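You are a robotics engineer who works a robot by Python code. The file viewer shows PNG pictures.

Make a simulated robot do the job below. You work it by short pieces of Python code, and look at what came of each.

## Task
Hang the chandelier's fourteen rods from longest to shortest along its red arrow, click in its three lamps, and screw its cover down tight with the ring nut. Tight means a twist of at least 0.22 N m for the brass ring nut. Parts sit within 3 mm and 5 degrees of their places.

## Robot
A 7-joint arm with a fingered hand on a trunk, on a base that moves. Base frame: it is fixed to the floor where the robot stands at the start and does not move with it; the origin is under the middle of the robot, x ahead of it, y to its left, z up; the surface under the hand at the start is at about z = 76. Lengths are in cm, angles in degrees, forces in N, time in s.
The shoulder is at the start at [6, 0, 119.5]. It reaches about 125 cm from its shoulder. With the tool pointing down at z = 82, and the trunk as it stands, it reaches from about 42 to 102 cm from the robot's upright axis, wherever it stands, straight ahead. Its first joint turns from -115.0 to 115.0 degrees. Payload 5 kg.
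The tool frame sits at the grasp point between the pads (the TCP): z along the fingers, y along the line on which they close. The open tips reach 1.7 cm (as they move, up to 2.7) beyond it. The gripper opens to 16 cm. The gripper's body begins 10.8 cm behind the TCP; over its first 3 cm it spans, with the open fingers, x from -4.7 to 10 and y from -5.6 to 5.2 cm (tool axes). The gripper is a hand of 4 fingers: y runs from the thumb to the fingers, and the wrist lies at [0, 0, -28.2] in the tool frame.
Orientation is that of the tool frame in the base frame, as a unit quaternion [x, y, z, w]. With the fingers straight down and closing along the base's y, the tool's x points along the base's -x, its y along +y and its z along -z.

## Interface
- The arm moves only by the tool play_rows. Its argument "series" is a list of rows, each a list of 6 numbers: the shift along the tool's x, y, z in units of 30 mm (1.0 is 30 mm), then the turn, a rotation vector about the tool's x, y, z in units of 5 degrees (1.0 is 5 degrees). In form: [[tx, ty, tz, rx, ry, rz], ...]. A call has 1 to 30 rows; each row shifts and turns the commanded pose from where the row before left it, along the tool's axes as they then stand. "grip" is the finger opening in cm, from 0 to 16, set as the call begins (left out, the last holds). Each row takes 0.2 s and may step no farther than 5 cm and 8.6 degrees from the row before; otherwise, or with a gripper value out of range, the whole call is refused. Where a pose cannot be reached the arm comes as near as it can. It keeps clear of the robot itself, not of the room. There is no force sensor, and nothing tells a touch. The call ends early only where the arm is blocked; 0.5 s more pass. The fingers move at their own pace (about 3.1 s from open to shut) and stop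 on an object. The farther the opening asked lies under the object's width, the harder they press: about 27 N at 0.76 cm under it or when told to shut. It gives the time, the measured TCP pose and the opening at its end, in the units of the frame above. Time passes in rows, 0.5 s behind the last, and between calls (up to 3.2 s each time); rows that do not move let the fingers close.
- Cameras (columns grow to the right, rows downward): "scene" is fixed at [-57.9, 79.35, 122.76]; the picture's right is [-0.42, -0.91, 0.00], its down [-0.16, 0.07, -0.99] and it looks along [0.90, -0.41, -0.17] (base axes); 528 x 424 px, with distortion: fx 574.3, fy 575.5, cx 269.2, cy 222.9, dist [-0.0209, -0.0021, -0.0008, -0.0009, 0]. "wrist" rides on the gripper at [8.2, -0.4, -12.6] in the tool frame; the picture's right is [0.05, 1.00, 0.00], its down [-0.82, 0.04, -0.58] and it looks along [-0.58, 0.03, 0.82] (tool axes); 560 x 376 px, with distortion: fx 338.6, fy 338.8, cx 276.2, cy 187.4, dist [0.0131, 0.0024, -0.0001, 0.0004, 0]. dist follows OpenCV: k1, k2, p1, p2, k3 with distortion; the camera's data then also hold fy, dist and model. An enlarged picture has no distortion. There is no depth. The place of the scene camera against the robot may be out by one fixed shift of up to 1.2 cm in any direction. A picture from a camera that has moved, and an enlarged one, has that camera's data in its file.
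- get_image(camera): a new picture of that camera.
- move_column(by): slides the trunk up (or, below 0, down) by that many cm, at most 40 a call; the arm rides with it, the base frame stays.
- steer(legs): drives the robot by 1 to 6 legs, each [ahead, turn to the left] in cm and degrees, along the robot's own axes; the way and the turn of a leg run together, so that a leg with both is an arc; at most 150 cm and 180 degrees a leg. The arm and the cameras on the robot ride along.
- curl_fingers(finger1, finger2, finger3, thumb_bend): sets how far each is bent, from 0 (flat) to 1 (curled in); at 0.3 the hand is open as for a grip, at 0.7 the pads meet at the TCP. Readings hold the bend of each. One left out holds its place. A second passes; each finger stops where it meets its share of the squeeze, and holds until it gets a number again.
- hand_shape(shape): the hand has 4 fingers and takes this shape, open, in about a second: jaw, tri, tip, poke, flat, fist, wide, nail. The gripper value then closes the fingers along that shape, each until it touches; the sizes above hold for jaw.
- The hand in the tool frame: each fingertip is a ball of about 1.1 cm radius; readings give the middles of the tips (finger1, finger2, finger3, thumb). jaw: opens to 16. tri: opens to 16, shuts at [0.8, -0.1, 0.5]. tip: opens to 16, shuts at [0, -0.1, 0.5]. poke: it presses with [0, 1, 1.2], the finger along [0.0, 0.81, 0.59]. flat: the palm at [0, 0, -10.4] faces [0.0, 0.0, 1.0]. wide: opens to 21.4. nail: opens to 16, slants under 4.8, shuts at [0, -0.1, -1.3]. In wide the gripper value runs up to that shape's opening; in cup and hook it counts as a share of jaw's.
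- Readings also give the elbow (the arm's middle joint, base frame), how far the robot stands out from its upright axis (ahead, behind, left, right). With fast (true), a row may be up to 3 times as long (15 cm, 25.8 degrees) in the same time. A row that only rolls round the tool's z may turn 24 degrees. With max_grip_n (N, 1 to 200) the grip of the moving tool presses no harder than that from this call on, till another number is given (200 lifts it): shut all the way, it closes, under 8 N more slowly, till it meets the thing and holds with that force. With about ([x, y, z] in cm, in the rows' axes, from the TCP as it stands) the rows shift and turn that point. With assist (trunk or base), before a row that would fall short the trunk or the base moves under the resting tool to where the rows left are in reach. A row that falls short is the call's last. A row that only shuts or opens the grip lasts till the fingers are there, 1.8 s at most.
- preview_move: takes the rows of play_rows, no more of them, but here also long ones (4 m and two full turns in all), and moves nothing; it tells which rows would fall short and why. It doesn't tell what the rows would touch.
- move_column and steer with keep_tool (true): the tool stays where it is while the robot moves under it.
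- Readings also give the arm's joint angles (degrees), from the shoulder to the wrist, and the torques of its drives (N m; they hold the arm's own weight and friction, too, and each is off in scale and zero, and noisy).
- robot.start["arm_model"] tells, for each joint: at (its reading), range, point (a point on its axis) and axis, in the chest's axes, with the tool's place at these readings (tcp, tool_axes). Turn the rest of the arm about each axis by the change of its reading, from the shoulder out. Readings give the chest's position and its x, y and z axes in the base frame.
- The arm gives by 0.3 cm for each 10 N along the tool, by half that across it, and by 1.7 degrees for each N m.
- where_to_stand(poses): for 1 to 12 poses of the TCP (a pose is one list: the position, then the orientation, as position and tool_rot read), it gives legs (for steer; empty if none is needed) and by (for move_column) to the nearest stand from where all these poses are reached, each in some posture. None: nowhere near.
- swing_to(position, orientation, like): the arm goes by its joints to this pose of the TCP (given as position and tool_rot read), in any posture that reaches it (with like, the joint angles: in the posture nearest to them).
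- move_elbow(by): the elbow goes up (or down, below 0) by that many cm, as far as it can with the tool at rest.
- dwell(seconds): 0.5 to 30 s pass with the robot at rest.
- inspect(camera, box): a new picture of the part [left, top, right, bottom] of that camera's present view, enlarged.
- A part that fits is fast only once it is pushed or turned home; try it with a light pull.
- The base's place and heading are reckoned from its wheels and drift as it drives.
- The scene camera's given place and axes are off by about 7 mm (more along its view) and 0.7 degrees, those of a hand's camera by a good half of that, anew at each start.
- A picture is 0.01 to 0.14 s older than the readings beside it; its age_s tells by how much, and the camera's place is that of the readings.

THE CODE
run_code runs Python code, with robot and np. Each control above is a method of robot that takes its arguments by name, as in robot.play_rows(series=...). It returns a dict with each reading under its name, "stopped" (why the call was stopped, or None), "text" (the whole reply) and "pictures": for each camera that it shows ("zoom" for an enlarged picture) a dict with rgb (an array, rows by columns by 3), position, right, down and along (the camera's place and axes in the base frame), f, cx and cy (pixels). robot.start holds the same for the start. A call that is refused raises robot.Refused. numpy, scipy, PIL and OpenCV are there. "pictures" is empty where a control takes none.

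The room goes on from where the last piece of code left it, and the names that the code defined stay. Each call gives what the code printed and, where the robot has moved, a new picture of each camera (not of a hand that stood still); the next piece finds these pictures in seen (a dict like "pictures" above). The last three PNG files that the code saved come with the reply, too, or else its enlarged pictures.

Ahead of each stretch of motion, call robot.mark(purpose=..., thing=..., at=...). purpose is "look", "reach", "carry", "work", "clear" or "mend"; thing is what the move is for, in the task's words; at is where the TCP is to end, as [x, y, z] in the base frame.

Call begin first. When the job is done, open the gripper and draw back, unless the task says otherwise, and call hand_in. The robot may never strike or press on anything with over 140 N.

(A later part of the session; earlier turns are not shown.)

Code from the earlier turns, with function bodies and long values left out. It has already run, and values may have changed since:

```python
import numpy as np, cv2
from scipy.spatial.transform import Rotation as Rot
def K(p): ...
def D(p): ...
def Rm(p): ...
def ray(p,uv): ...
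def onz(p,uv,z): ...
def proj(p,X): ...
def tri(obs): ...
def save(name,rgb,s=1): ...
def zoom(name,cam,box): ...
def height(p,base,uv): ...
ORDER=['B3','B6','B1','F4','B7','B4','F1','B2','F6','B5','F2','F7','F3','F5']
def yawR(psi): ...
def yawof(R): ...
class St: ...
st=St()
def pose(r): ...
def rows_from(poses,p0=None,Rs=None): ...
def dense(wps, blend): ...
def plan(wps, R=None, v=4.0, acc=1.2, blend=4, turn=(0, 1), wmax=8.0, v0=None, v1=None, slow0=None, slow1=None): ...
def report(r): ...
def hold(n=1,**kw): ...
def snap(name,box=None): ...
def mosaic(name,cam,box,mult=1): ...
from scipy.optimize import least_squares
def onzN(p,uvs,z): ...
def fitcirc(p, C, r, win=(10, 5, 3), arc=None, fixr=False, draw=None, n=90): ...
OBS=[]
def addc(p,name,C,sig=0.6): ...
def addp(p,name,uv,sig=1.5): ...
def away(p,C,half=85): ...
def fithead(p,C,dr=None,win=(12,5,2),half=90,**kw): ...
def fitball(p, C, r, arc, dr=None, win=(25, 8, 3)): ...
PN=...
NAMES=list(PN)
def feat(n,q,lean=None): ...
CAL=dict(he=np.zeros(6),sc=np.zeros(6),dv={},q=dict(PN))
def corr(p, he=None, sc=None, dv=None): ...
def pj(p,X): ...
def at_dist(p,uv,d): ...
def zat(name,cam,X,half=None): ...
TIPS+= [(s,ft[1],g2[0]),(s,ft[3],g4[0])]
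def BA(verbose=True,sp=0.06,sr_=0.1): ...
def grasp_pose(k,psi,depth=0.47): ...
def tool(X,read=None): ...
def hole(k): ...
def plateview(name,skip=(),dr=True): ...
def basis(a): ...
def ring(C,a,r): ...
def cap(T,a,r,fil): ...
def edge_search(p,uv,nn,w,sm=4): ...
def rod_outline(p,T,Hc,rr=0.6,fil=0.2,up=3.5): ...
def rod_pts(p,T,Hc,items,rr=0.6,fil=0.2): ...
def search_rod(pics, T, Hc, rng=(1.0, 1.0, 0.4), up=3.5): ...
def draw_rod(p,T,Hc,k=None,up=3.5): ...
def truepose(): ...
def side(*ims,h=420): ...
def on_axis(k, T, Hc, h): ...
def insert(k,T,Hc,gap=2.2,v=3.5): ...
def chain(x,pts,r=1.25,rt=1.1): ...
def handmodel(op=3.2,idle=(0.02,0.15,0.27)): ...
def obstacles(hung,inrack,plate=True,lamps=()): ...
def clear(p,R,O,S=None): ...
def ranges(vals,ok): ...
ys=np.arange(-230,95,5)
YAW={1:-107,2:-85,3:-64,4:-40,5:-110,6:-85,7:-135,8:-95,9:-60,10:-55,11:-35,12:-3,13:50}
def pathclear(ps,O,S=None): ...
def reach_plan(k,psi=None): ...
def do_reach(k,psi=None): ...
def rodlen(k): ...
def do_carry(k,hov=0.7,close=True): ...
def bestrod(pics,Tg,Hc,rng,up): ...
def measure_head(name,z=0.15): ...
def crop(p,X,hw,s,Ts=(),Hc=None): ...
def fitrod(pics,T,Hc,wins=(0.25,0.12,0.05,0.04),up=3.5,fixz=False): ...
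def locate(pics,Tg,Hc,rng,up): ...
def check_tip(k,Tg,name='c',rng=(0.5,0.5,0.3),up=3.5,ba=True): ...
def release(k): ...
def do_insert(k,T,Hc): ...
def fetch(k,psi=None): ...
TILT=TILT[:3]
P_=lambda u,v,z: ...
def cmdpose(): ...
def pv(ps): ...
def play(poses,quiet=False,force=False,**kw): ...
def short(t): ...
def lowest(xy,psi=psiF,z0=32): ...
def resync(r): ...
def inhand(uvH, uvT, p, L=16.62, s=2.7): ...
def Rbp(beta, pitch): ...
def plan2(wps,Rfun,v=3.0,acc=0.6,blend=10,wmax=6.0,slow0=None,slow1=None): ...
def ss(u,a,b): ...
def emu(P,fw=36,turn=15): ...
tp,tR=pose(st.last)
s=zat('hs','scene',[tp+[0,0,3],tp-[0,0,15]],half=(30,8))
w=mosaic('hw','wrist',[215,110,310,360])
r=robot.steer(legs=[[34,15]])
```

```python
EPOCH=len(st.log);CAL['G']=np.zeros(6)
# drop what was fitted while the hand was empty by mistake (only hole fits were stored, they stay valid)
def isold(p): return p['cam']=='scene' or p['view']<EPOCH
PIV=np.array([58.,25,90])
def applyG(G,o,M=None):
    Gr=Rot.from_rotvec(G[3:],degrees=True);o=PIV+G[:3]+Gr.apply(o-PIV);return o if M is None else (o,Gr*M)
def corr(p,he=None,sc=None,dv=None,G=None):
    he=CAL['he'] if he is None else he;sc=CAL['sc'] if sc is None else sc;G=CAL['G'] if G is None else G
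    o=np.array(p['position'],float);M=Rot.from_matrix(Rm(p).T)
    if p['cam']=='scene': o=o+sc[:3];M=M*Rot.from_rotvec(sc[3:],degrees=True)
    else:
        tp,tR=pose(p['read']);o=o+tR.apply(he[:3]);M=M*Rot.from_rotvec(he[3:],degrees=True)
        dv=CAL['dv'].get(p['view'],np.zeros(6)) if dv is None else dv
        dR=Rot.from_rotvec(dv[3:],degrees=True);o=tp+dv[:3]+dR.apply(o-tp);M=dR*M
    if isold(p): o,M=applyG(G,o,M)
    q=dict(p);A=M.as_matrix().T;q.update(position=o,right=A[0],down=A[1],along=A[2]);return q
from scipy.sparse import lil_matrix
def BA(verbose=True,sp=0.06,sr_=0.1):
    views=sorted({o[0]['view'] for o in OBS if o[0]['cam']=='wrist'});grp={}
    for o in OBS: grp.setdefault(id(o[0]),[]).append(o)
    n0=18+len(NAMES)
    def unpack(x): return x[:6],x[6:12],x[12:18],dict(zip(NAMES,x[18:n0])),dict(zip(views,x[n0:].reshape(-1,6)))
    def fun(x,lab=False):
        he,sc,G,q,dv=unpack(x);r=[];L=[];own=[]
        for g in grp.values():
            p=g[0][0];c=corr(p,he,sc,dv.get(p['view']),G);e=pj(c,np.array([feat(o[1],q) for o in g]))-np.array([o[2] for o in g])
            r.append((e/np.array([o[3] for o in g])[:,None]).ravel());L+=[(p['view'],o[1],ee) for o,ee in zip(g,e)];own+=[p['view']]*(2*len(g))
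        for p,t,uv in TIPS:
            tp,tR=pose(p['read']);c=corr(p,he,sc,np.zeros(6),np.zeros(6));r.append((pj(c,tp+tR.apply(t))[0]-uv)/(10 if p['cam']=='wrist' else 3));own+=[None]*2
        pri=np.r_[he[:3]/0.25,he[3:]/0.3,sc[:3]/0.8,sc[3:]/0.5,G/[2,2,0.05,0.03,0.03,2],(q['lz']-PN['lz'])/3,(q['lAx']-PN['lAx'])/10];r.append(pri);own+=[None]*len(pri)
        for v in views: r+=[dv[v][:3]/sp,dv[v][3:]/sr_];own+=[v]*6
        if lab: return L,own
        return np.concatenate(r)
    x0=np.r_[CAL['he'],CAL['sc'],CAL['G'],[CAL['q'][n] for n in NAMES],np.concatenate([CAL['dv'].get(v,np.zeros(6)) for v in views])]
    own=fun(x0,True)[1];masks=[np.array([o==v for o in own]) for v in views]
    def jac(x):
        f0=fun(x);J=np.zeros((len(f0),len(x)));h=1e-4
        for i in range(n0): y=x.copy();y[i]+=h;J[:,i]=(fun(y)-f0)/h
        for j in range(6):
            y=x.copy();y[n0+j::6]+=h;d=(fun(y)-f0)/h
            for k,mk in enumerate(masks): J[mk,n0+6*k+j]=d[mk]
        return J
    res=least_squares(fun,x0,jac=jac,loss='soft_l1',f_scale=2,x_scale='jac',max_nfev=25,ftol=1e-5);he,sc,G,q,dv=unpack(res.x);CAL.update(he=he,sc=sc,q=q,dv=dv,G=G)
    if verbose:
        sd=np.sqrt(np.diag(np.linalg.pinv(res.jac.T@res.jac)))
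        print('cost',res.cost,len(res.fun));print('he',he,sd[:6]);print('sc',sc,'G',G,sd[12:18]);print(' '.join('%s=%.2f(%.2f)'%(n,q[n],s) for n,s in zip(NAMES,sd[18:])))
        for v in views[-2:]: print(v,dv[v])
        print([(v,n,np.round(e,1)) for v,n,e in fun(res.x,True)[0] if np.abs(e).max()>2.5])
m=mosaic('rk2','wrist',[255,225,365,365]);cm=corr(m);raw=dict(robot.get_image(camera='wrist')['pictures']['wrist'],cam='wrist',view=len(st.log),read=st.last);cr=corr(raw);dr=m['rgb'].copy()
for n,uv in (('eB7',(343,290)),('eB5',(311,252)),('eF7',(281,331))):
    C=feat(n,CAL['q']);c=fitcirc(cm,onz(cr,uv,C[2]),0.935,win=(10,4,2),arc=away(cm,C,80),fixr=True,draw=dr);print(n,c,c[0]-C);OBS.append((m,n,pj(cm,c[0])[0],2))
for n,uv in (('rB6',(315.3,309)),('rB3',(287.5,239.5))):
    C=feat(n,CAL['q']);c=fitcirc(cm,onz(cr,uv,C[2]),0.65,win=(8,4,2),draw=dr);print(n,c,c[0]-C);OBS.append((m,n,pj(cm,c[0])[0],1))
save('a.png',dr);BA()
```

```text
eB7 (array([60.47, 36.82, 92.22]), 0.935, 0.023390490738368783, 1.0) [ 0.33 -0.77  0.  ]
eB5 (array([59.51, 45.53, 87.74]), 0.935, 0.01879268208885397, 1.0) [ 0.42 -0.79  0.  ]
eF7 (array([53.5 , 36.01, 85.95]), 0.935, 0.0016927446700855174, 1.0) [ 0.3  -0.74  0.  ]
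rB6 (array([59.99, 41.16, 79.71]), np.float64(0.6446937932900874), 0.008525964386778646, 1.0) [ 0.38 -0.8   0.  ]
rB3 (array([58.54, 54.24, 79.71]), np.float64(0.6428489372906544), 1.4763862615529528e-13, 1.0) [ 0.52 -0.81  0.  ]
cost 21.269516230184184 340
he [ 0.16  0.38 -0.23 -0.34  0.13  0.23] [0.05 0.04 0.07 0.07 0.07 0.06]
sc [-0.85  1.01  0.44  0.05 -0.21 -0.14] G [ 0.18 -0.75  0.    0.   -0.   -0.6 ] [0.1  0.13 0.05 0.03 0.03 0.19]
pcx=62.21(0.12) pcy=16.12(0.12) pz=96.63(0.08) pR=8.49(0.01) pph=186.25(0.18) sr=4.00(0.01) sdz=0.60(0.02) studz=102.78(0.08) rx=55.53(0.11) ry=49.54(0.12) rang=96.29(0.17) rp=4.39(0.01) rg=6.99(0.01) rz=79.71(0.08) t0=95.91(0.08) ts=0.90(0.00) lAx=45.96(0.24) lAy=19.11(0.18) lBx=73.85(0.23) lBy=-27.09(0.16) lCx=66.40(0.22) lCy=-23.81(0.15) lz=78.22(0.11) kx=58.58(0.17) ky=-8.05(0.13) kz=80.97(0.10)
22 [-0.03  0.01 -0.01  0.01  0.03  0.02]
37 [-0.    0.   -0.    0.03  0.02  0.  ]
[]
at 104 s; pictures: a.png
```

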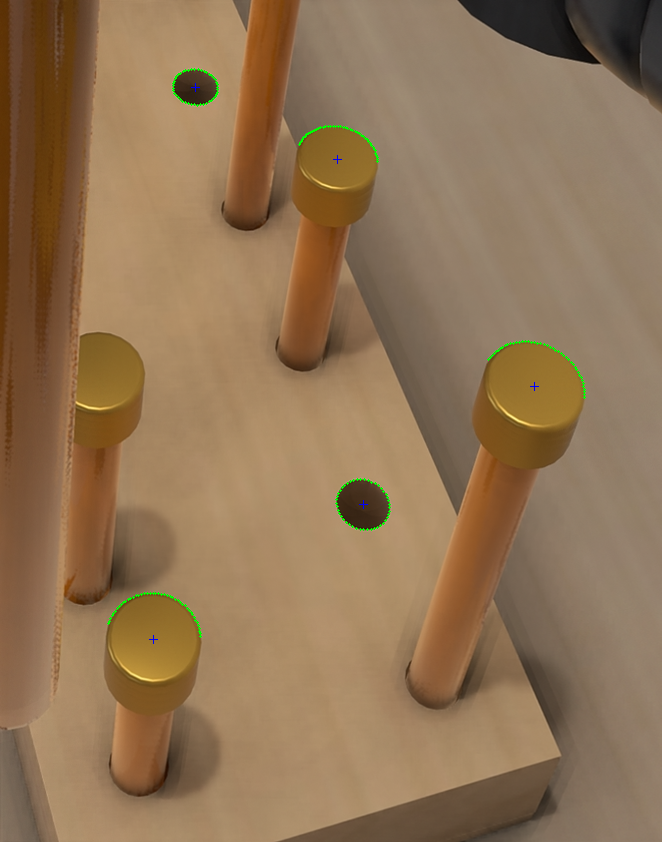

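```python
def fitheadcap(pics,Hc,T,wins=(0.3,0.12,0.05)):
    old=rod_pts.__defaults__;rod_pts.__defaults__=(0.95,0.13)
    try: H2,q=fitrod(pics,Hc,T,wins=wins,up=1.1);d=[draw_rod(p,H2,T,up=1.1) for p in pics]
    finally: rod_pts.__defaults__=old
    return H2,q,d
def rod_both(Hg,Tg,name='rb',rng=(0.6,0.6,0.4)):
    ph=[corr(zat(name+'hw','wrist',[Hg],half=(40,28))),corr(zat(name+'hs','scene',[Hg]))]
    Hc,q1,d=fitheadcap(ph,Hg,Tg)
    pt=[corr(zat(name+'tw','wrist',[Tg,Tg+[0,0,2]],half=(30,15))),corr(zat(name+'ts','scene',[Tg+[0,0,1]],half=(20,15)))]
    T0=search_rod(pt,Tg,Hc,rng);T,q2=fitrod(pt,T0,Hc,wins=(0.1,0.05,0.04))
    save('a.png',np.vstack([side(*d,h=330)[:,:880],side(*[draw_rod(p,T,Hc,3) for p in pt],h=330)[:,:880]]))
    tp,tR=truepose();print('head',tR.inv().apply(Hc-tp),'tip',tR.inv().apply(T-tp),'L %.2f q %.2f %.2f'%(np.linalg.norm(Hc-T),q1,q2))
    return Hc,T
tp,tR=truepose();Hc,T=rod_both(tp+tR.apply([2.6,-0.13,-1.35]),tp+tR.apply([-14,-0.15,0.1]))
Ht,Tt=tR.inv().apply(Hc-tp),tR.inv().apply(T-tp);droop=np.degrees(np.arctan2(Tt[2]-Ht[2],Ht[0]-Tt[0]));print('droop',droop)
def nailmodel(o):
    S=chain(0,[(1.2+o,-1.22),(3.9+o*0.9,-1.9),(5.9+o*0.5,-5.3),(3.5,-10.4)],1.35)+chain(0,[(-1.9-o,-1.42),(-4.7-o*0.9,-1.8),(-6.8-o*0.5,-5.0),(-2.5,-10.4)],1.5,1.25)
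    for I in ([(12.45,-1.45),(10.6,-3.5),(7.9,-6.3),(3.5,-10.4)],[(10.0,0.1),(9.4,-2.6),(7.4,-6.0),(3.5,-10.4)]):
        for x in(-3,3): S+=chain(x,I,1.35)+[[x,I[0][0]+0.9,I[0][1]+0.95,0.45]]
    for x in(-2.5,0,2.5):
        for y in(-3,0,3): S.append([x,y,-13,2.8])
    S+=[[8.2,-0.4,-13.2,2.5],[-5,0,-15,2.5],[0,0,-18,5],[0,0,-24,6],[0,0,-28,7]];return np.array(S)
NM=np.vstack([nailmodel(0),nailmodel(0.9)]);O=obstacles(range(3),ORDER[4:]);pin=Ht+(Tt-Ht)*Ht[0]/(Ht[0]-Tt[0])
for beta in range(55,115,6):
    R=Rbp(beta,90-droop);out=[]
    for h in (2.0,2.4,2.8,3.2,3.6):
        c=min(clear(hole(3)+[0,0,h+dz]-R.apply(pin),R,O,NM) for dz in (0,0.5,1,1.5,2,3,4));out.append('%.1f:%.2f %s'%(h,c[0],c[1]))
    print(beta,out)
```

```text
head [ 2.72 -0.21 -1.1 ] tip [-13.87  -0.23   0.33] L 16.65 q 0.97 0.85
droop 4.958186668712024
55 ['2.0:-0.93 head2', '2.4:-0.53 head2', '2.8:-0.13 head2', '3.2:0.27 head2', '3.6:0.67 head2']
61 ['2.0:-0.93 head2', '2.4:-0.53 head2', '2.8:-0.13 head2', '3.2:0.27 head2', '3.6:0.67 head2']
67 ['2.0:-0.93 head2', '2.4:-0.53 head2', '2.8:-0.13 head2', '3.2:0.27 head2', '3.6:0.67 head2']
73 ['2.0:-0.93 head2', '2.4:-0.53 head2', '2.8:-0.13 head2', '3.2:0.27 head2', '3.6:0.67 head2']
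79 ['2.0:-0.82 head2', '2.4:-0.46 head2', '2.8:-0.08 head2', '3.2:0.31 head2', '3.6:0.70 head2']
85 ['2.0:-0.56 head2', '2.4:-0.28 head2', '2.8:0.06 head2', '3.2:0.42 head2', '3.6:0.79 head2']
91 ['2.0:-0.26 head2', '2.4:-0.03 head2', '2.8:0.22 plate', '3.2:0.22 plate', '3.6:0.32 plate']
97 ['2.0:-0.55 plate', '2.4:-0.55 plate', '2.8:-0.55 plate', '3.2:-0.53 plate', '3.6:-0.33 plate']
103 ['2.0:-1.17 plate', '2.4:-1.27 plate', '2.8:-1.34 plate', '3.2:-0.97 plate', '3.6:-0.57 plate']
109 ['2.0:-1.39 plate', '2.4:-1.39 plate', '2.8:-1.39 plate', '3.2:-1.08 plate', '3.6:-0.68 plate']
at 104 s; pictures: a.png
```

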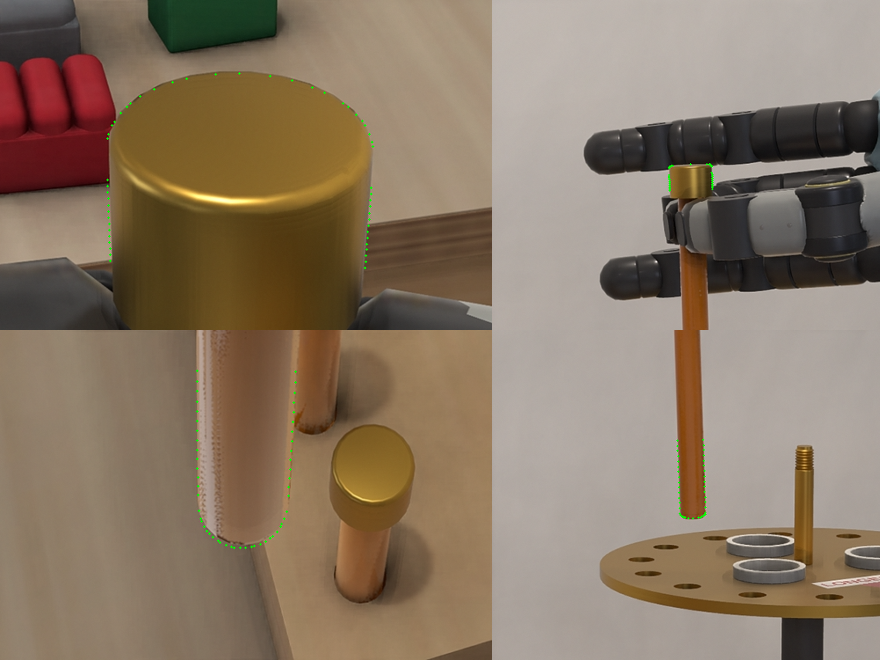

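```python
R=Rbp(86,90-droop);hv=hole(3)+[0,0,1.0]-R.apply(Tt)
ps=plan([[55.0,12.5,115],hv+[0,0,2.0],hv],R,v=3,acc=0.7,blend=[8,1.5],turn=(0,0.8))
SR=np.array([np.r_[Tt+(Ht-Tt)*t,0.6] for t in np.linspace(0.035,0.8,14)])
print(len(ps),pathclear(ps,O,NM),pathclear(ps[:-3],O,SR),pv(ps+[(hv-[0,0,12],R)]))
robot.mark(purpose='mend',thing='fallen rod 4: hang it in the fourth hole',at=list(hole(3)+[0,0,2.9]-R.apply(pin)))
r=play(ps);print(r['joint angles'])
tp,tR=pose(r);Hc,T=rod_both(tp+tR.apply(Ht),tp+tR.apply(Tt));print(T-hole(3))
m=mosaic('hw','wrist',[170,200,400,376]);cm=corr(m);dr=m['rgb'].copy()
for k in range(14):
    for q in pj(cm,ring(hole(k),np.array([0,0,1.]),0.69))[::4]: cv2.circle(dr,(int(q[0]),int(q[1])),1,(0,255,255),-1)
save('b.png',dr)
```

```text
13 (np.float64(8.347873789736107), 'stud') (np.float64(2.0336997584988428), 'head2') every row is in reach
t 107.2 pos [ 61.64   8.65 111.44] err [ 0.11  0.12 -0.03] roterr [-0.03  0.    0.04] yaw -90.3 grip 0.58 stopped None
[-0.4, 42.3, -18.8, 116.9, 83.7, 100.6, -69.7]
head [ 2.57 -0.33 -1.24] tip [-13.98  -0.35   0.17] L 16.61 q 0.93 0.96
[-0.01 -0.05  0.87]
at 107 s; pictures: scene, wrist, a.png, b.png
```

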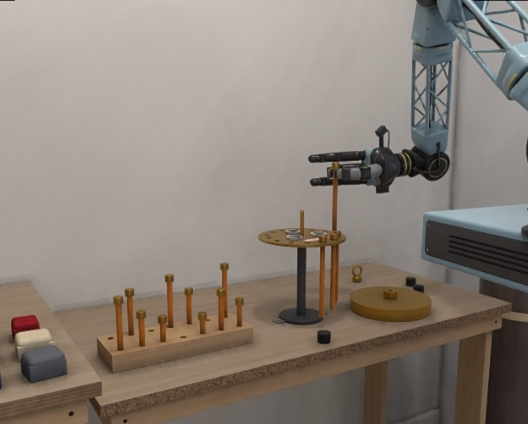

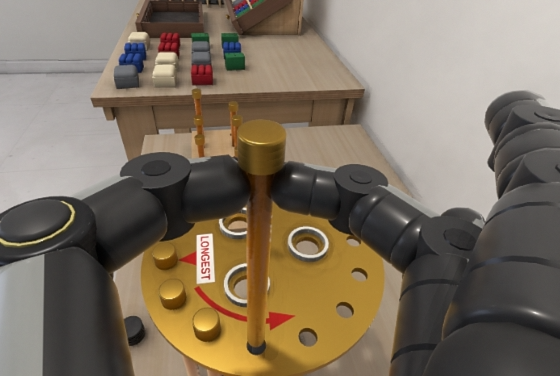

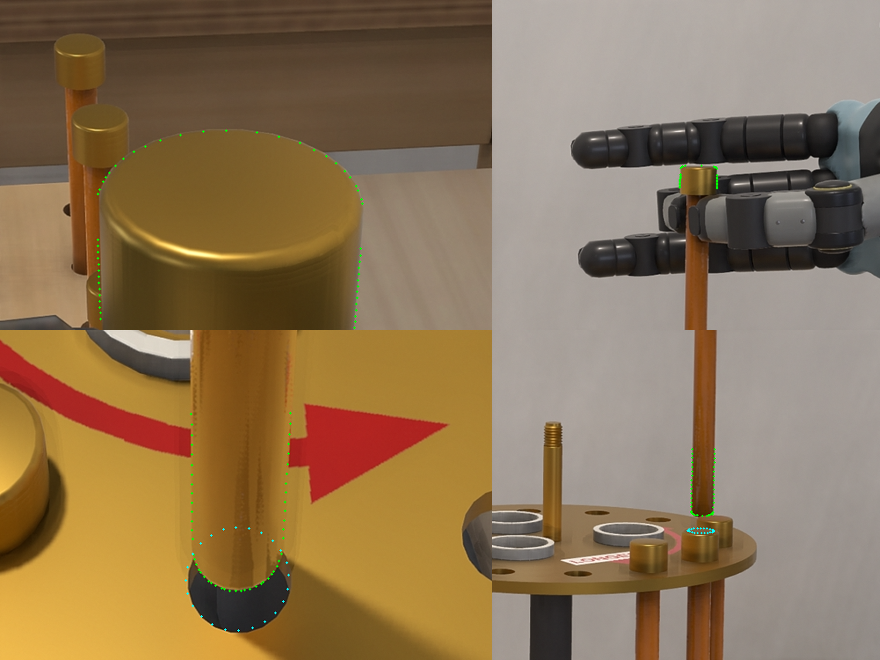

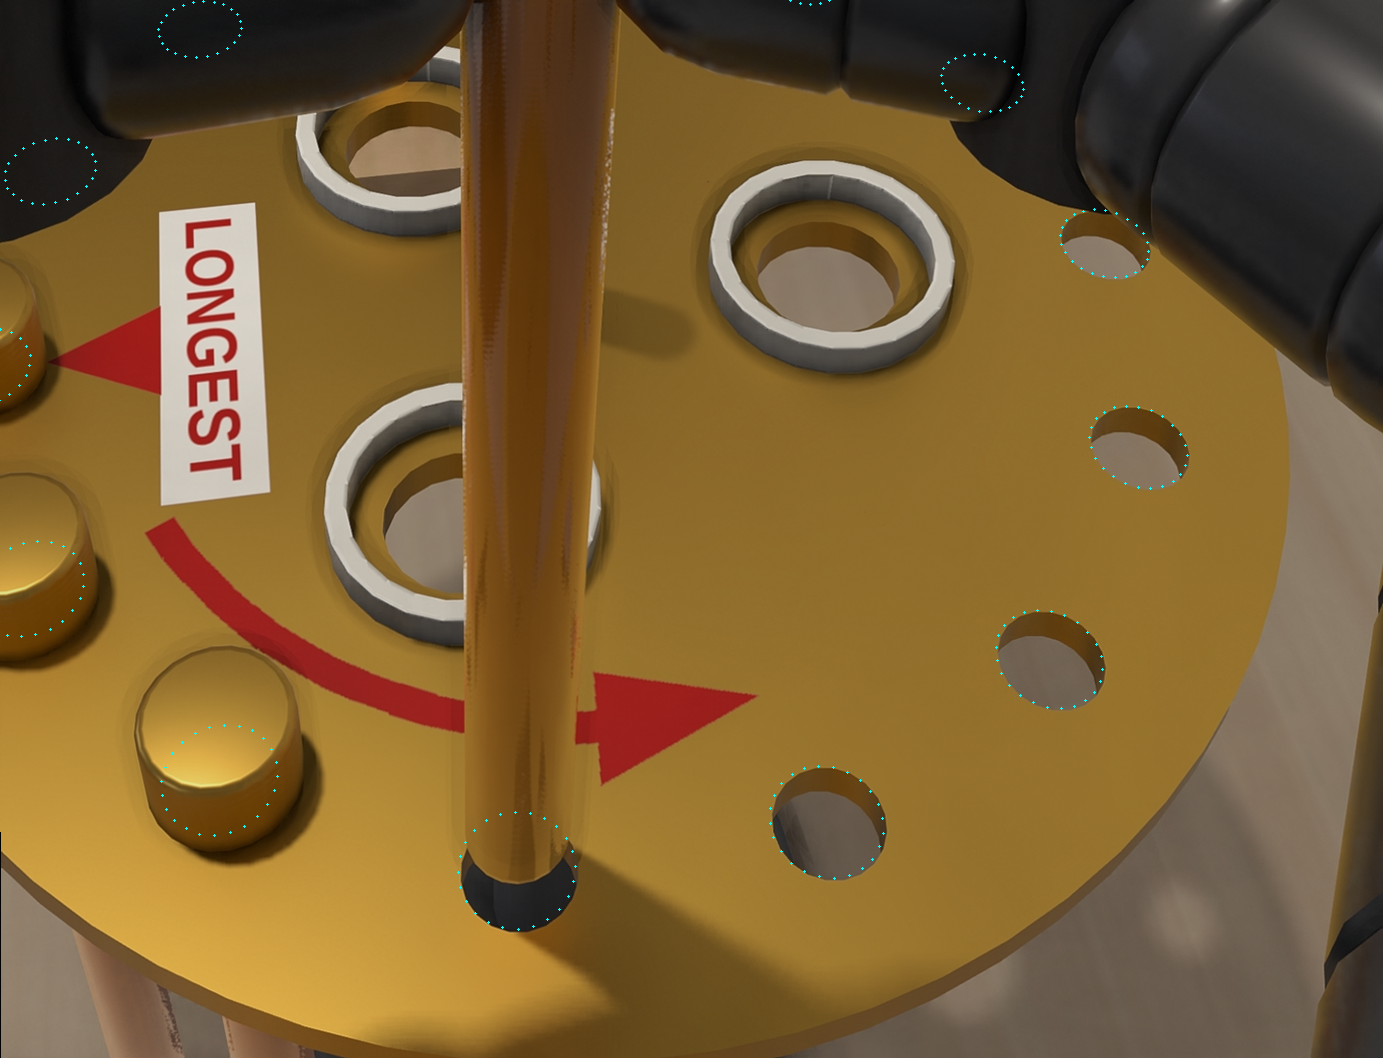

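```python
for k in (4,5,6):
    c=fitcirc(cm,hole(k),0.69,win=(6,3,2),fixr=True);OBS.append((m,'h%d'%k,pj(cm,c[0])[0],0.8))
BA(False);print(CAL['G'])
Hc,T=rod_both(Hc,T,rng=(0.2,0.2,0.2));print(T-hole(3))
p1,a=on_axis(3,T,Hc,0.3);L=np.linalg.norm(Hc-T);dz=(hole(3)[2]+2.95+2.65)-(Hc[2]+p1[2]-st.p[2]);p2=p1+a*dz/a[2];d=p1-st.p
ps=plan([st.p+[d[0],d[1],d[2]*0.55],p1,p2],v=2.5,acc=0.8,blend=0.3,slow0=(1.5,0.5),slow1=(1.0,0.6),v0=0.2);print(p2,pathclear(ps,O,NM))
r=play(ps);print(r['fingertips'])
s=zat('s','scene',[hole(3)+[0,0,1]],half=(44,35));save('b.png',s['rgb'],1.8)
```

```text
[ 0.19 -0.75 -0.    0.   -0.   -0.55]
head [ 2.56 -0.33 -1.22] tip [-13.99  -0.35   0.18] L 16.61 q 0.95 0.96
[-0.04 -0.03  0.88]
[61.55  8.53 99.58] (np.float64(0.29244132875538154), 'head2')
t 109.7 pos [61.58  8.55 99.57] err [ 0.03  0.02 -0.01] roterr [-0.08  0.06 -0.02] yaw -90.4 grip 0.58 stopped None
[[3.11, 10.02, 0.16], [0.0, 1.2, -1.22], [-3.08, 9.99, 0.08], [-0.07, -1.89, -1.42]]
at 110 s; pictures: scene, wrist, a.png, b.png
```

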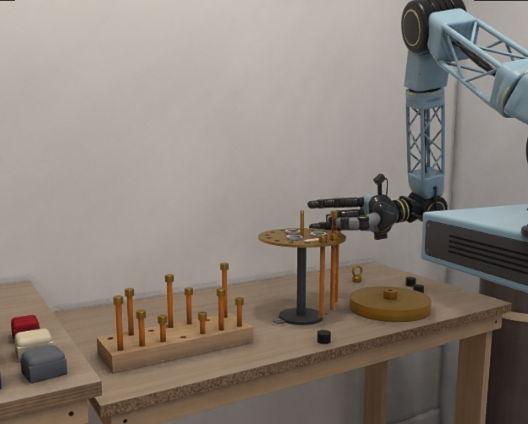

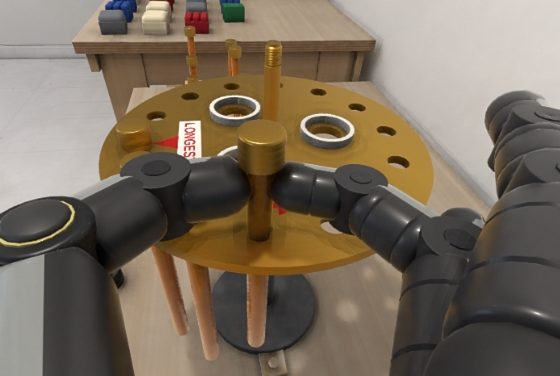

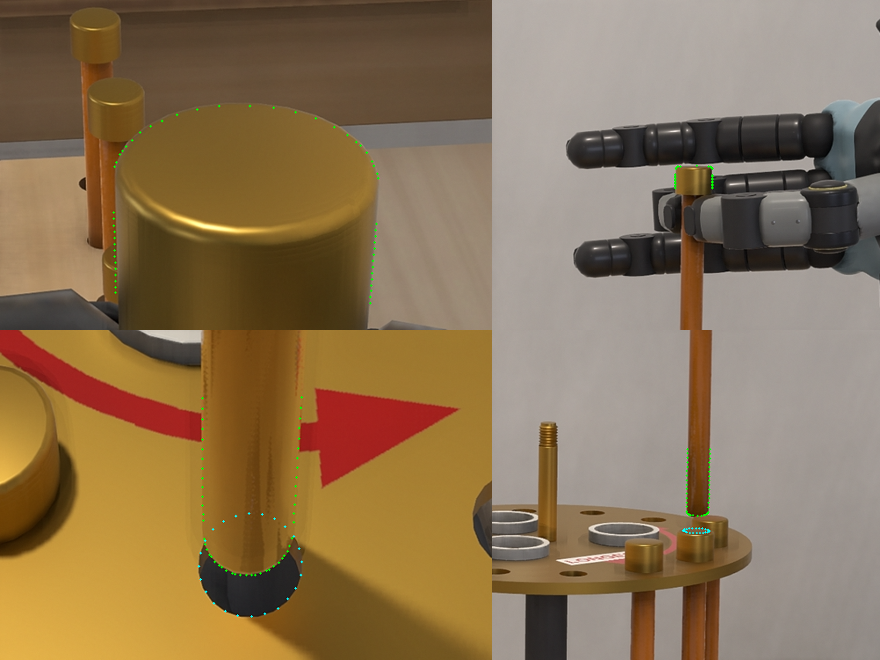

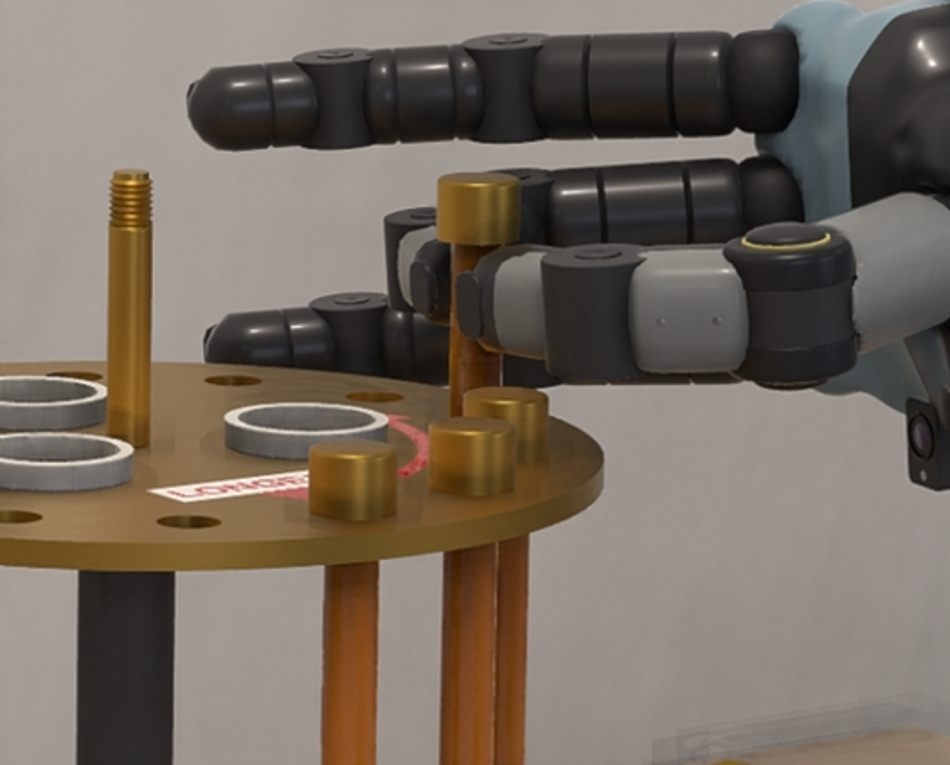

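```python
robot.mark(purpose='clear',thing='rod 4 of 14',at=list(st.p+[0,0,12]))
r=hold(1,grip=3.0);print(r['fingertips'])
s=zat('s','scene',[hole(3)+[0,0,1]],half=(44,35));save('b.png',s['rgb'],1.4)
g,Rg=grasp_pose('B7',-41,depth=0.68)
print(g,np.degrees((Rg*st.R.inv()).magnitude()),Rg.as_matrix()[:,0],st.R.as_matrix()[:,0])
```

```text
t 111.6 pos [61.56  8.57 99.6 ] err [0.01 0.04 0.02] roterr [-0.09  0.05 -0.13] yaw -90.4 grip 2.93 stopped None
[[3.02, 12.49, -1.44], [-0.01, 2.52, -1.13], [-2.95, 12.61, -1.51], [-0.02, -2.77, -1.43]]
[60.53 36.89 92.13] 97.46214260606757 [-0.75  0.66  0.  ] [0.01 0.09 1.  ]
at 112 s; pictures: scene, wrist, b.png
```

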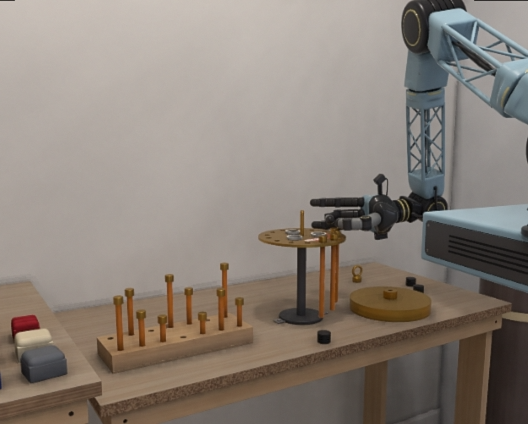

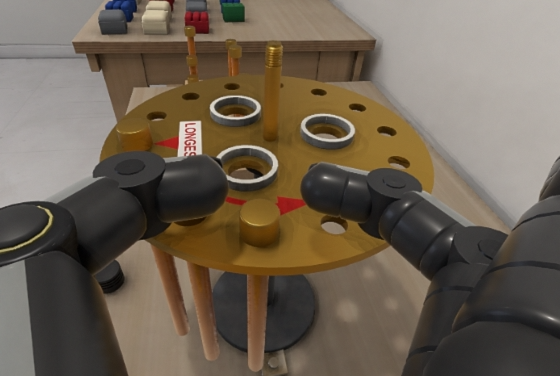

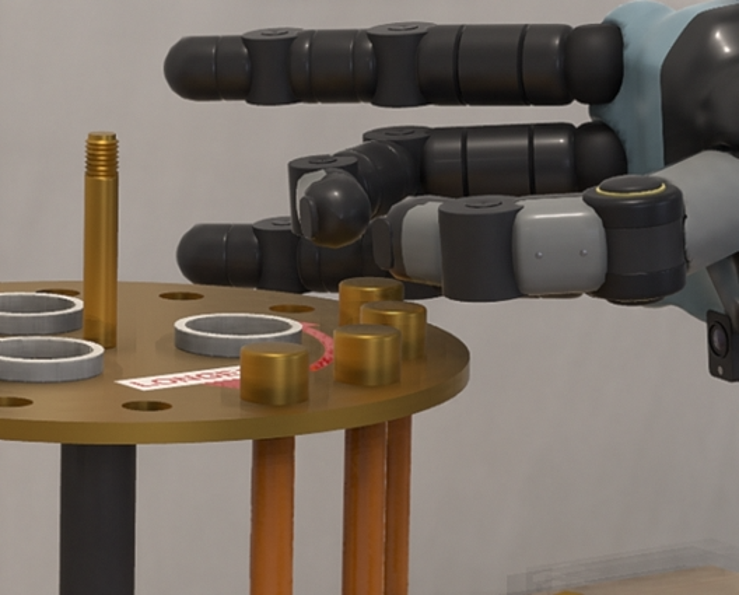

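```python
DEPTH=0.68
robot.mark(purpose='reach',thing='rod 5 of 14',at=list(g))
r=play(plan([st.p+[0,0,9.5]],v=3,slow0=(1,1)))
r=robot.hand_shape(shape='tip');st.last=r
p0=st.p.copy();pit=90-droop
ps=plan2([[61,20,111],[g[0],g[1],107],g],lambda u:Rbp(86+(139-86)*ss(u,0.0,0.6),pit*(1-ss(u,0,0.58))),v=4,acc=1.2,blend=[6,6],wmax=8,slow1=(1.5,0.8))
HO=handmodel(16,idle=(0.02,));O=obstacles(range(4),ORDER[5:])
print(len(ps),pv(ps),pathclear(ps,O),pathclear(ps[:14],O,HO),ps[13][0])
assert pathclear(ps,O)[0]>0.4 and pathclear(ps[:14],O,HO)[0]>1
r=play(ps,grip=3.0,max_grip_n=10);print(r['joint angles'],r['fingertips'])
def look_grasp(k):
    C=feat('e'+ORDER[k],CAL['q']);w=zat('gw','wrist',[C],half=(45,28));cw=corr(w);dr=w['rgb'].copy()
    c=fitcirc(cw,C,0.935,win=(25,8,2),arc=away(cw,C,80),fixr=True,draw=dr);t=tool(c[0]);print('head in tool',t,'q',c[3],'vs model',c[0]-C)
    if c[3]>0.85: OBS.append((w,'e'+ORDER[k],pj(cw,c[0])[0],2.0))
    s=zat('gs','scene',[C]);save('b.png',side(dr,s['rgb'][100:320,130:400],h=350))
    return t,c[3]
t,qq=look_grasp(4)
```

```text
t 113.5 pos [ 61.54   8.61 109.19] err [-0.01  0.08  0.11] roterr [-0.09  0.05 -0.13] yaw -90.4 grip 2.93 stopped None
21 every row is in reach (np.float64(4.415170064467686), 'B5') (np.float64(8.974973155791012), 'plate') [ 60.63  33.48 107.47]
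t 119.5 pos [60.55 36.95 92.22] err [0.02 0.06 0.09] roterr [0.04 0.11 0.25] yaw -40.7 grip 3.01 stopped None
[-52.2, 45.3, -22.4, 97.5, 24.1, 42.0, -31.5] [[3.02, 12.49, -1.44], [-0.01, 2.49, 0.62], [-2.95, 12.61, -1.51], [0.01, -2.81, 0.34]]
head in tool [-0.18 -0.19  0.01] q 1.0 vs model [ 0.11 -0.13  0.  ]
at 120 s; pictures: scene, wrist, b.png
```

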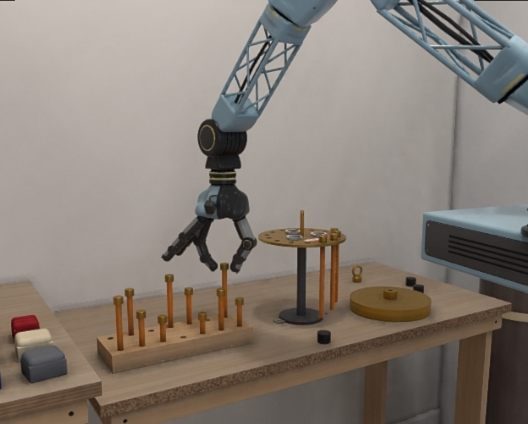

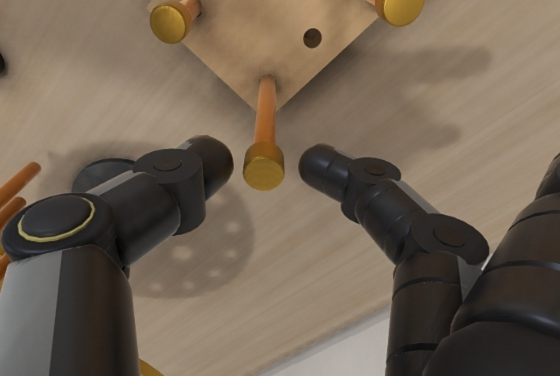

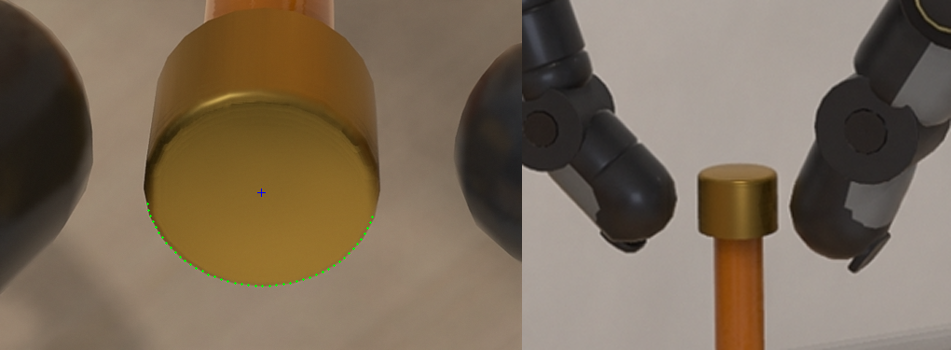

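```python
def do_close(t):
    off=np.array([t[0]-0.0,t[1]+0.1,0]);ps=[]
    if np.abs(off).max()>0.13: ps=[(st.p+st.R.apply(off*0.8),st.R)]
    ps=ps+[ps[-1] if ps else (st.p.copy(),st.R)]
    r=play(ps,grip=0,max_grip_n=10,quiet=True)
    if r['grip_width']>1.75: r=hold(3,quiet=True)
    print('t',r['time_s'],'grip',r['grip_width'],r['fingertips'][1],r['fingertips'][3]);assert 1.2<r['grip_width']<1.8
def headpix(name='hp'):
    w=mosaic(name,'wrist',[220,135,313,197]);cw=corr(w,dv=np.zeros(6));tp,tR=pose(st.last);C=tp+tR.apply([0.0,-0.1,-0.08])
    c=fitcirc(cw,C,0.94,win=(25,8,2),arc=away(cw,C,50),fixr=True);return tR.inv().apply(c[0]-tp),c[3],w['rgb']
do_close(t);h1=headpix();print(h1[:2])
robot.mark(purpose='carry',thing='rod 5 of 14',at=list(hole(4)+[0,0,2.2]))
r=play(plan([st.p+[0,0,5]],v=1.3));h2=headpix();print(h2[:2],r['fingertips'])
s=zat('gs','scene',[st.p]);save('b.png',side(h1[2],h2[2],s['rgb'][100:320,130:400],h=300))
```

```text
t 120.4 grip 1.39 [0.04, 1.9, 0.72] [-0.04, -1.98, 0.49]
(array([ 0.1 ,  0.11, -0.08]), 1.0)
t 121.9 pos [60.56 36.73 97.17] err [-0.03 -0.01  0.04] roterr [0.15 0.07 0.25] yaw -40.7 grip 1.66 stopped None
(array([-0.02,  0.1 , -0.08]), 1.0) [[3.0, 9.72, 0.4], [0.01, 1.83, 0.68], [-2.99, 9.63, 0.34], [-0.04, -1.9, 0.32]]
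at 122 s; pictures: scene, wrist, b.png
```

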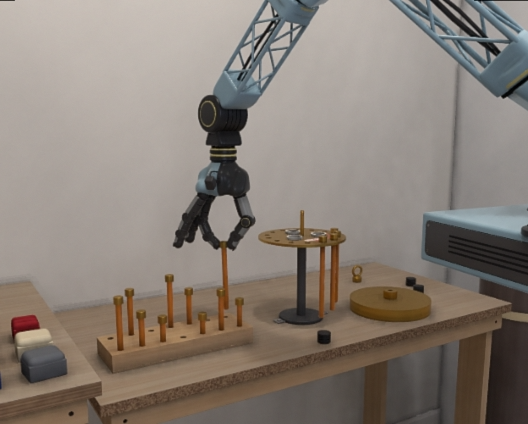

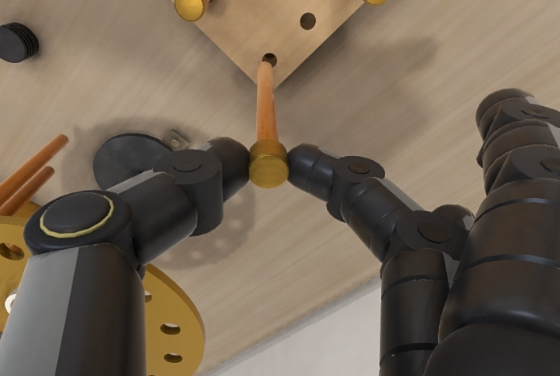

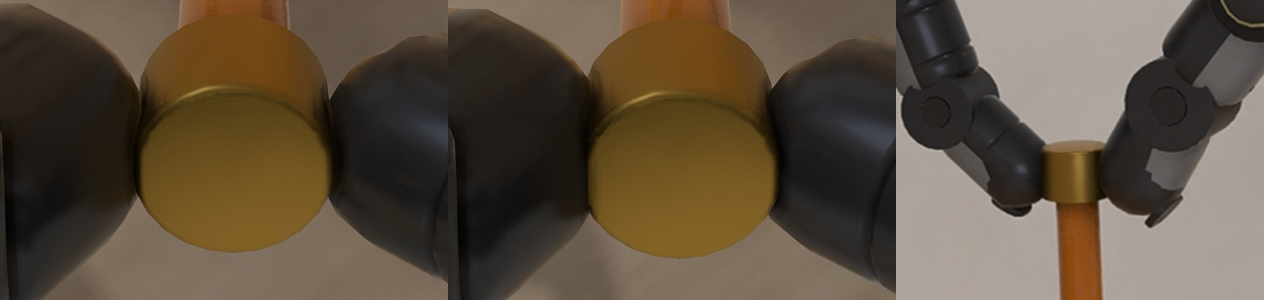

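```python
measure_head.__defaults__=(-0.08,)
def do_carry(k,hov=0.7,lifted=0.0):
    L=rodlen(k);R=yawR(YAW[k]);tl=np.mean(TILT[-3:],axis=0);tipt=np.array([0.02+tl[0]*L,0.0+tl[1]*L,L-0.17])
    hv=hole(k)+[0,0,hov+0.03]-R.apply(tipt);p0=st.p.copy();q=CAL['q']
    S=np.array([[tipt[0],tipt[1],z,0.6] for z in np.arange(L-0.75,2,-1.0)])
    O=obstacles(range(k),ORDER[k+1:]);best=None;cands=[]
    pc=np.array([q['pcx'],q['pcy']]);d=(hv-p0)[:2];n=np.array([d[1],-d[0]])/np.linalg.norm(d);sd=np.sign((hv[:2]-pc)@n)
    for ztip,dodge in ((99.8,0),(99.8,1.5),(99.8,3),(101.5,0),(103,0),(104.5,0)):
        top=ztip+L-0.17
        for bl in (10,7,5,3):
            wps=[[p0[0],p0[1],top]]+([np.r_[p0[:2]+d*((pc-p0[:2])@d/(d@d))+n*sd*dodge,top]] if dodge else [])+[[hv[0],hv[1],top],hv]
            ps=plan(wps,R,v=3.6,acc=0.8,blend=[min(bl,top-p0[2]-5+lifted)]+([8] if dodge else [])+[1.5+(ztip-99.8)],slow0=(3.5,1.2) if not lifted else None,turn=(0.3,0.9))
            far=[x for x in ps if x[0][2]>p0[2]+2.0-lifted];pts=[far[0]]
            for a_,b_ in zip(far[:-1],far[1:]): pts+=[(a_[0]+(b_[0]-a_[0])*t,b_[1]) for t in (0.25,0.5,0.75,1)]
            cr=min(clear(p,Q,O,S) for p,Q in pts if np.linalg.norm((p-hv)[:2])>1.3);ch=min(clear(p,Q,O) for p,Q in pts)
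            if cr[0]>1.4 and ch[0]>0.7: best=ps;break
        if best: break
    print('carry rows',len(best),'ztip',ztip,'dodge',dodge,'blend',bl,'rod clear %.1f %s'%cr,'hand clear %.1f %s'%ch)
    robot.mark(purpose='carry',thing='rod %d of 14'%(k+1),at=list(hole(k)+[0,0,2.2]))
    r=play(best);tp,tR=pose(r);assert r['grip_width']>1.1,'rod lost'
    T,Hc,qq=check_tip(k,tp+tR.apply(tipt),rng=(0.9,0.9,0.35),up=min(3.5,L-3))
    tp,tR=truepose();d=tR.inv().apply(T-Hc)
    if qq>0.7: TILT.append(d[:2]/d[2])
    return T,Hc,qq
T,Hc,qq=do_carry(4,lifted=5)
```

```text
carry rows 17 ztip 99.8 dodge 1.5 blend 10 rod clear 1.5 stud hand clear 6.6 plate
t 125.8 pos [ 65.22   8.3  112.97] err [-0.11 -0.13  0.04] roterr [0.08 0.21 0.25] yaw -40.7 grip 1.66 stopped None
holes 4 head(tool) [ 0.04  0.2  -0.18] q 1.00 1.00 1.00 cams differ -0.03 L 15.69 (15.75) tip(tool) [ 0.06 -0.3  15.5 ] tip-hole [-0.13  0.08  0.8 ] axis miss [-0.15  0.06] true-cmd [-0.11 -0.14  0.04]
at 126 s; pictures: scene, wrist, a.png
```

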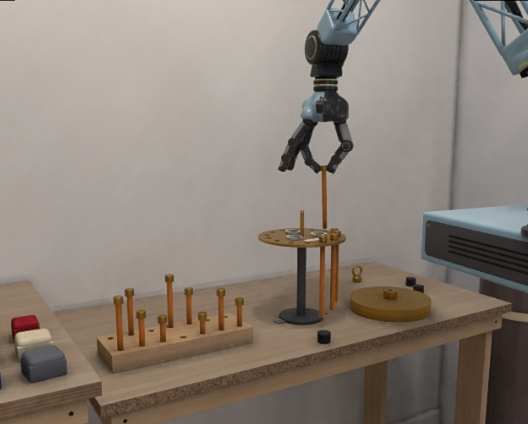

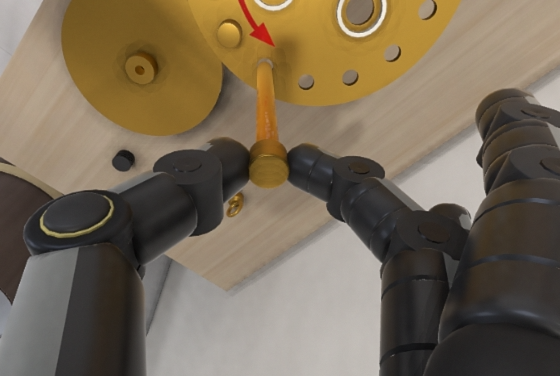

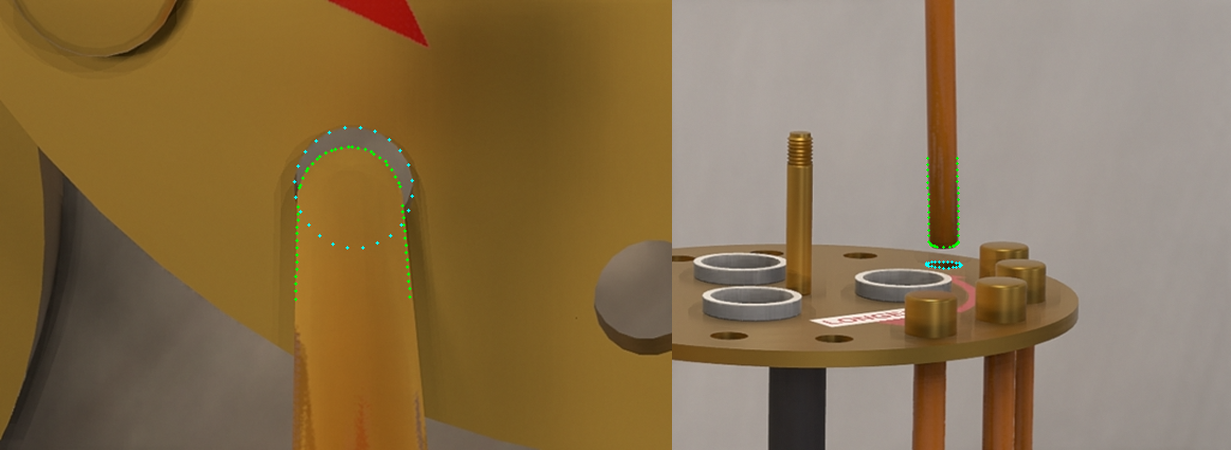

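```python
def do_insert(k,T,Hc):
    ps=insert(k,T,Hc,gap=2.2);O=obstacles(range(k),[],plate=False);pe,Re=ps[-1];tp,tR=truepose();Ht_=tR.inv().apply(Hc-tp);err=tp-st.p
    ax=(Hc-T)/np.linalg.norm(Hc-T);cands=[]
    for dy in (0,2,-2,4,-4,6,-6):
        Rn=Rot.from_rotvec(ax*dy,degrees=True)*Re;pn=pe+Re.apply(Ht_)-Rn.apply(Ht_)
        c=min(clear(pn+err+[0,0,dz],Rn,O) for dz in (0,0.5,1,2,4));cands.append((min(c[0],0.4)-0.002*abs(dy),dy,c))
    _,dy,c=max(cands);z0=ps[0][0][2]-2.0
    out=[]
    for p,R in ps:
        u=np.clip((z0-p[2])/max(z0-pe[2]-1,0.1),0,1);Rn=Rot.from_rotvec(ax*dy*u,degrees=True)*R;out.append((p+R.apply(Ht_)-Rn.apply(Ht_),Rn))
    print('insert rows',len(out),'trim',dy,'clear %.2f %s'%c);assert c[0]>0.05
    r=play(out)
    s=zat('s','scene',[hole(k)+[0,0,-2]],half=(44,35));w=zat('w','wrist',[hole(k)+[0,0,1.5]],half=(46,30))
    Hc2,qh=measure_head('hd2');tp,tR=truepose();print('head in tool',tR.inv().apply(Hc2-tp),qh,'head-hole',Hc2-hole(k),'grip',r['grip_width'])
    save('c.png',side(w['rgb'],s['rgb'],h=300))
    return qh>0.5 and np.linalg.norm((Hc2-hole(k))[:2])<0.5 and r['grip_width']>1.2
def reach_plan(k,psi=None):
    g,R=grasp_pose(ORDER[k],YAW[k] if psi is None else psi,depth=DEPTH);zt=106.5;p0=st.p;O=obstacles(range(k),ORDER[k+1:]);best=None
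    for z2,bl in ((g[2]+8,7),(g[2]+12,7),(104.5,6),(106.5,4)):
        for turn in ((0.14,0.72),(0.14,0.55),(0.2,0.85)):
            ps=plan([[p0[0],p0[1],zt],[g[0],g[1],z2],g],R,blend=[3,bl],turn=turn,slow0=(1.5,1.2),slow1=(1.5,0.8))
            c=pathclear(ps[3:-3],O)[0]
            if best is None or c>best[0]: best=(c,ps)
            if c>1.2: return ps,g
    return best[1],g
def do_reach(k,psi=None):
    ps,g=reach_plan(k,psi);c=pathclear(ps[2:],obstacles(range(k),ORDER[k+1:]));print('reach rows',len(ps),'clear %.2f %s'%c)
    assert c[0]>0.35
    robot.mark(purpose='reach',thing='rod %d of 14'%(k+1),at=list(g))
    r=play(ps);return look_grasp(k)
def fetch(k,psi=None):
    t,qq=do_reach(k,psi)
    assert qq>0.7 and abs(t[0])<0.35 and abs(t[1]+0.1)<0.35,'head off centre'
    do_close(t);return do_carry(k)
for k in range(5,14):
    O2=obstacles(range(k),ORDER[k+1:])
    c2=[min(clear(grasp_pose(ORDER[k],y,DEPTH)[0]+[0,0,dz],yawR(y),O2)[0] for dz in(0,2,4,6,8,10,12)) for y in ys]
    O=obstacles(range(k),[],plate=False)
    c=[min(clear(hole(k)+[0,0,2.2+dz]-yawR(y).apply([0,0.1,0]),yawR(y),O)[0] for dz in(0,1,2,4)) for y in ys]
    print(k,ORDER[k],YAW[k],'rack>.7',ranges(ys,np.array(c2)>0.7),'plate>.4',ranges(ys,np.array(c)>0.4))
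assert do_insert(4,T,Hc)
release(4)
```

```text
5 B4 -110 rack>.7 [(-220, -205), (-185, -25), (5, 10), (40, 90)] plate>.4 [(-195, -105), (-10, 10), (40, 40)]
6 F1 -85 rack>.7 [(-230, -150), (-115, -115), (-80, 90)] plate>.4 [(-170, -165), (-95, -80), (15, 25)]
7 B2 -135 rack>.7 [(-230, -195), (-180, -170), (-150, 90)] plate>.4 [(-145, -130), (40, 45)]
8 F6 -95 rack>.7 [(-230, -85), (-55, -50), (-20, -20), (30, 90)] plate>.4 [(-120, -75)]
9 B5 -60 rack>.7 [(-215, -210), (-180, 20), (40, 50), (70, 90)] plate>.4 [(-95, 0)]
10 F2 -55 rack>.7 [(-230, -210), (-140, -30), (40, 90)] plate>.4 [(-230, -225), (-65, -50), (-15, 25)]
11 F7 -35 rack>.7 [(-230, -200), (-110, -25), (5, 10), (40, 90)] plate>.4 [(-40, -35), (45, 50)]
12 F3 -3 rack>.7 [(-230, -210), (-175, -175), (-140, 90)] plate>.4 [(-15, 10)]
13 F5 50 rack>.7 [(-230, 90)] plate>.4 [(40, 65)]
insert rows 10 trim 0 clear 0.32 ring1
t 128.1 pos [65.13  7.98 98.79] err [ 0.01 -0.08 -0.03] roterr [0.08 0.21 0.25] yaw -40.7 grip 1.66 stopped None
head in tool [ 0.04  0.18 -0.18] 1.0 head-hole [0.17 0.09 2.31] grip 1.66
at 130 s; pictures: scene, wrist, c.png
```

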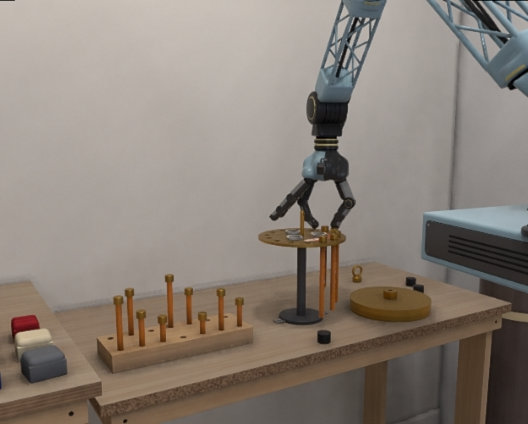

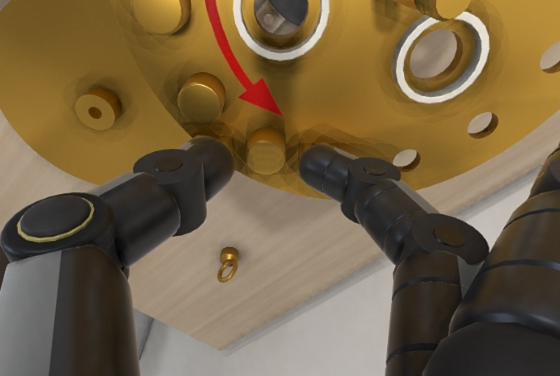

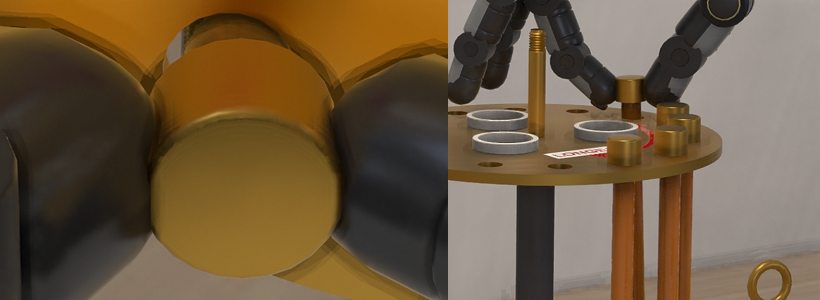

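```python
YAW.update({5:-112,6:-86,7:-135,8:-97,9:-65,10:-57,11:-37,12:-3,13:52})
T,Hc,qq=fetch(5)
```

```text
reach rows 21 clear 1.28 head3
t 134.3 pos [59.07 49.65 91.32] err [-0.05 -0.17  0.04] roterr [-0.13 -0.22  0.24] yaw -111.8 grip 3.06 stopped None
head in tool [ 0.24 -0.29 -0.04] q 1.0 vs model [-0.14  0.11  0.  ]
t 135.2 grip 1.67 [-0.05, 1.93, 0.54] [0.05, -2.09, 0.41]
carry rows 23 ztip 99.8 dodge 0 blend 10 rod clear 2.5 ring1 hand clear 5.1 B5
t 140.2 pos [ 68.79   9.84 111.98] err [ 0.13 -0.02 -0.09] roterr [-0.13 -0.22  0.24] yaw -111.8 grip 1.77 stopped None
holes 2 head(tool) [-0.13 -0.01 -0.18] q 1.00 1.00 1.00 cams differ 0.11 L 14.62 (14.85) tip(tool) [ 0.06 -0.3  14.44] tip-hole [ 0.31 -0.11  0.88] axis miss [ 0.3 -0.1] true-cmd [ 0.1  -0.02 -0.1 ]
at 140 s; pictures: scene, wrist, b.png, a.png
```

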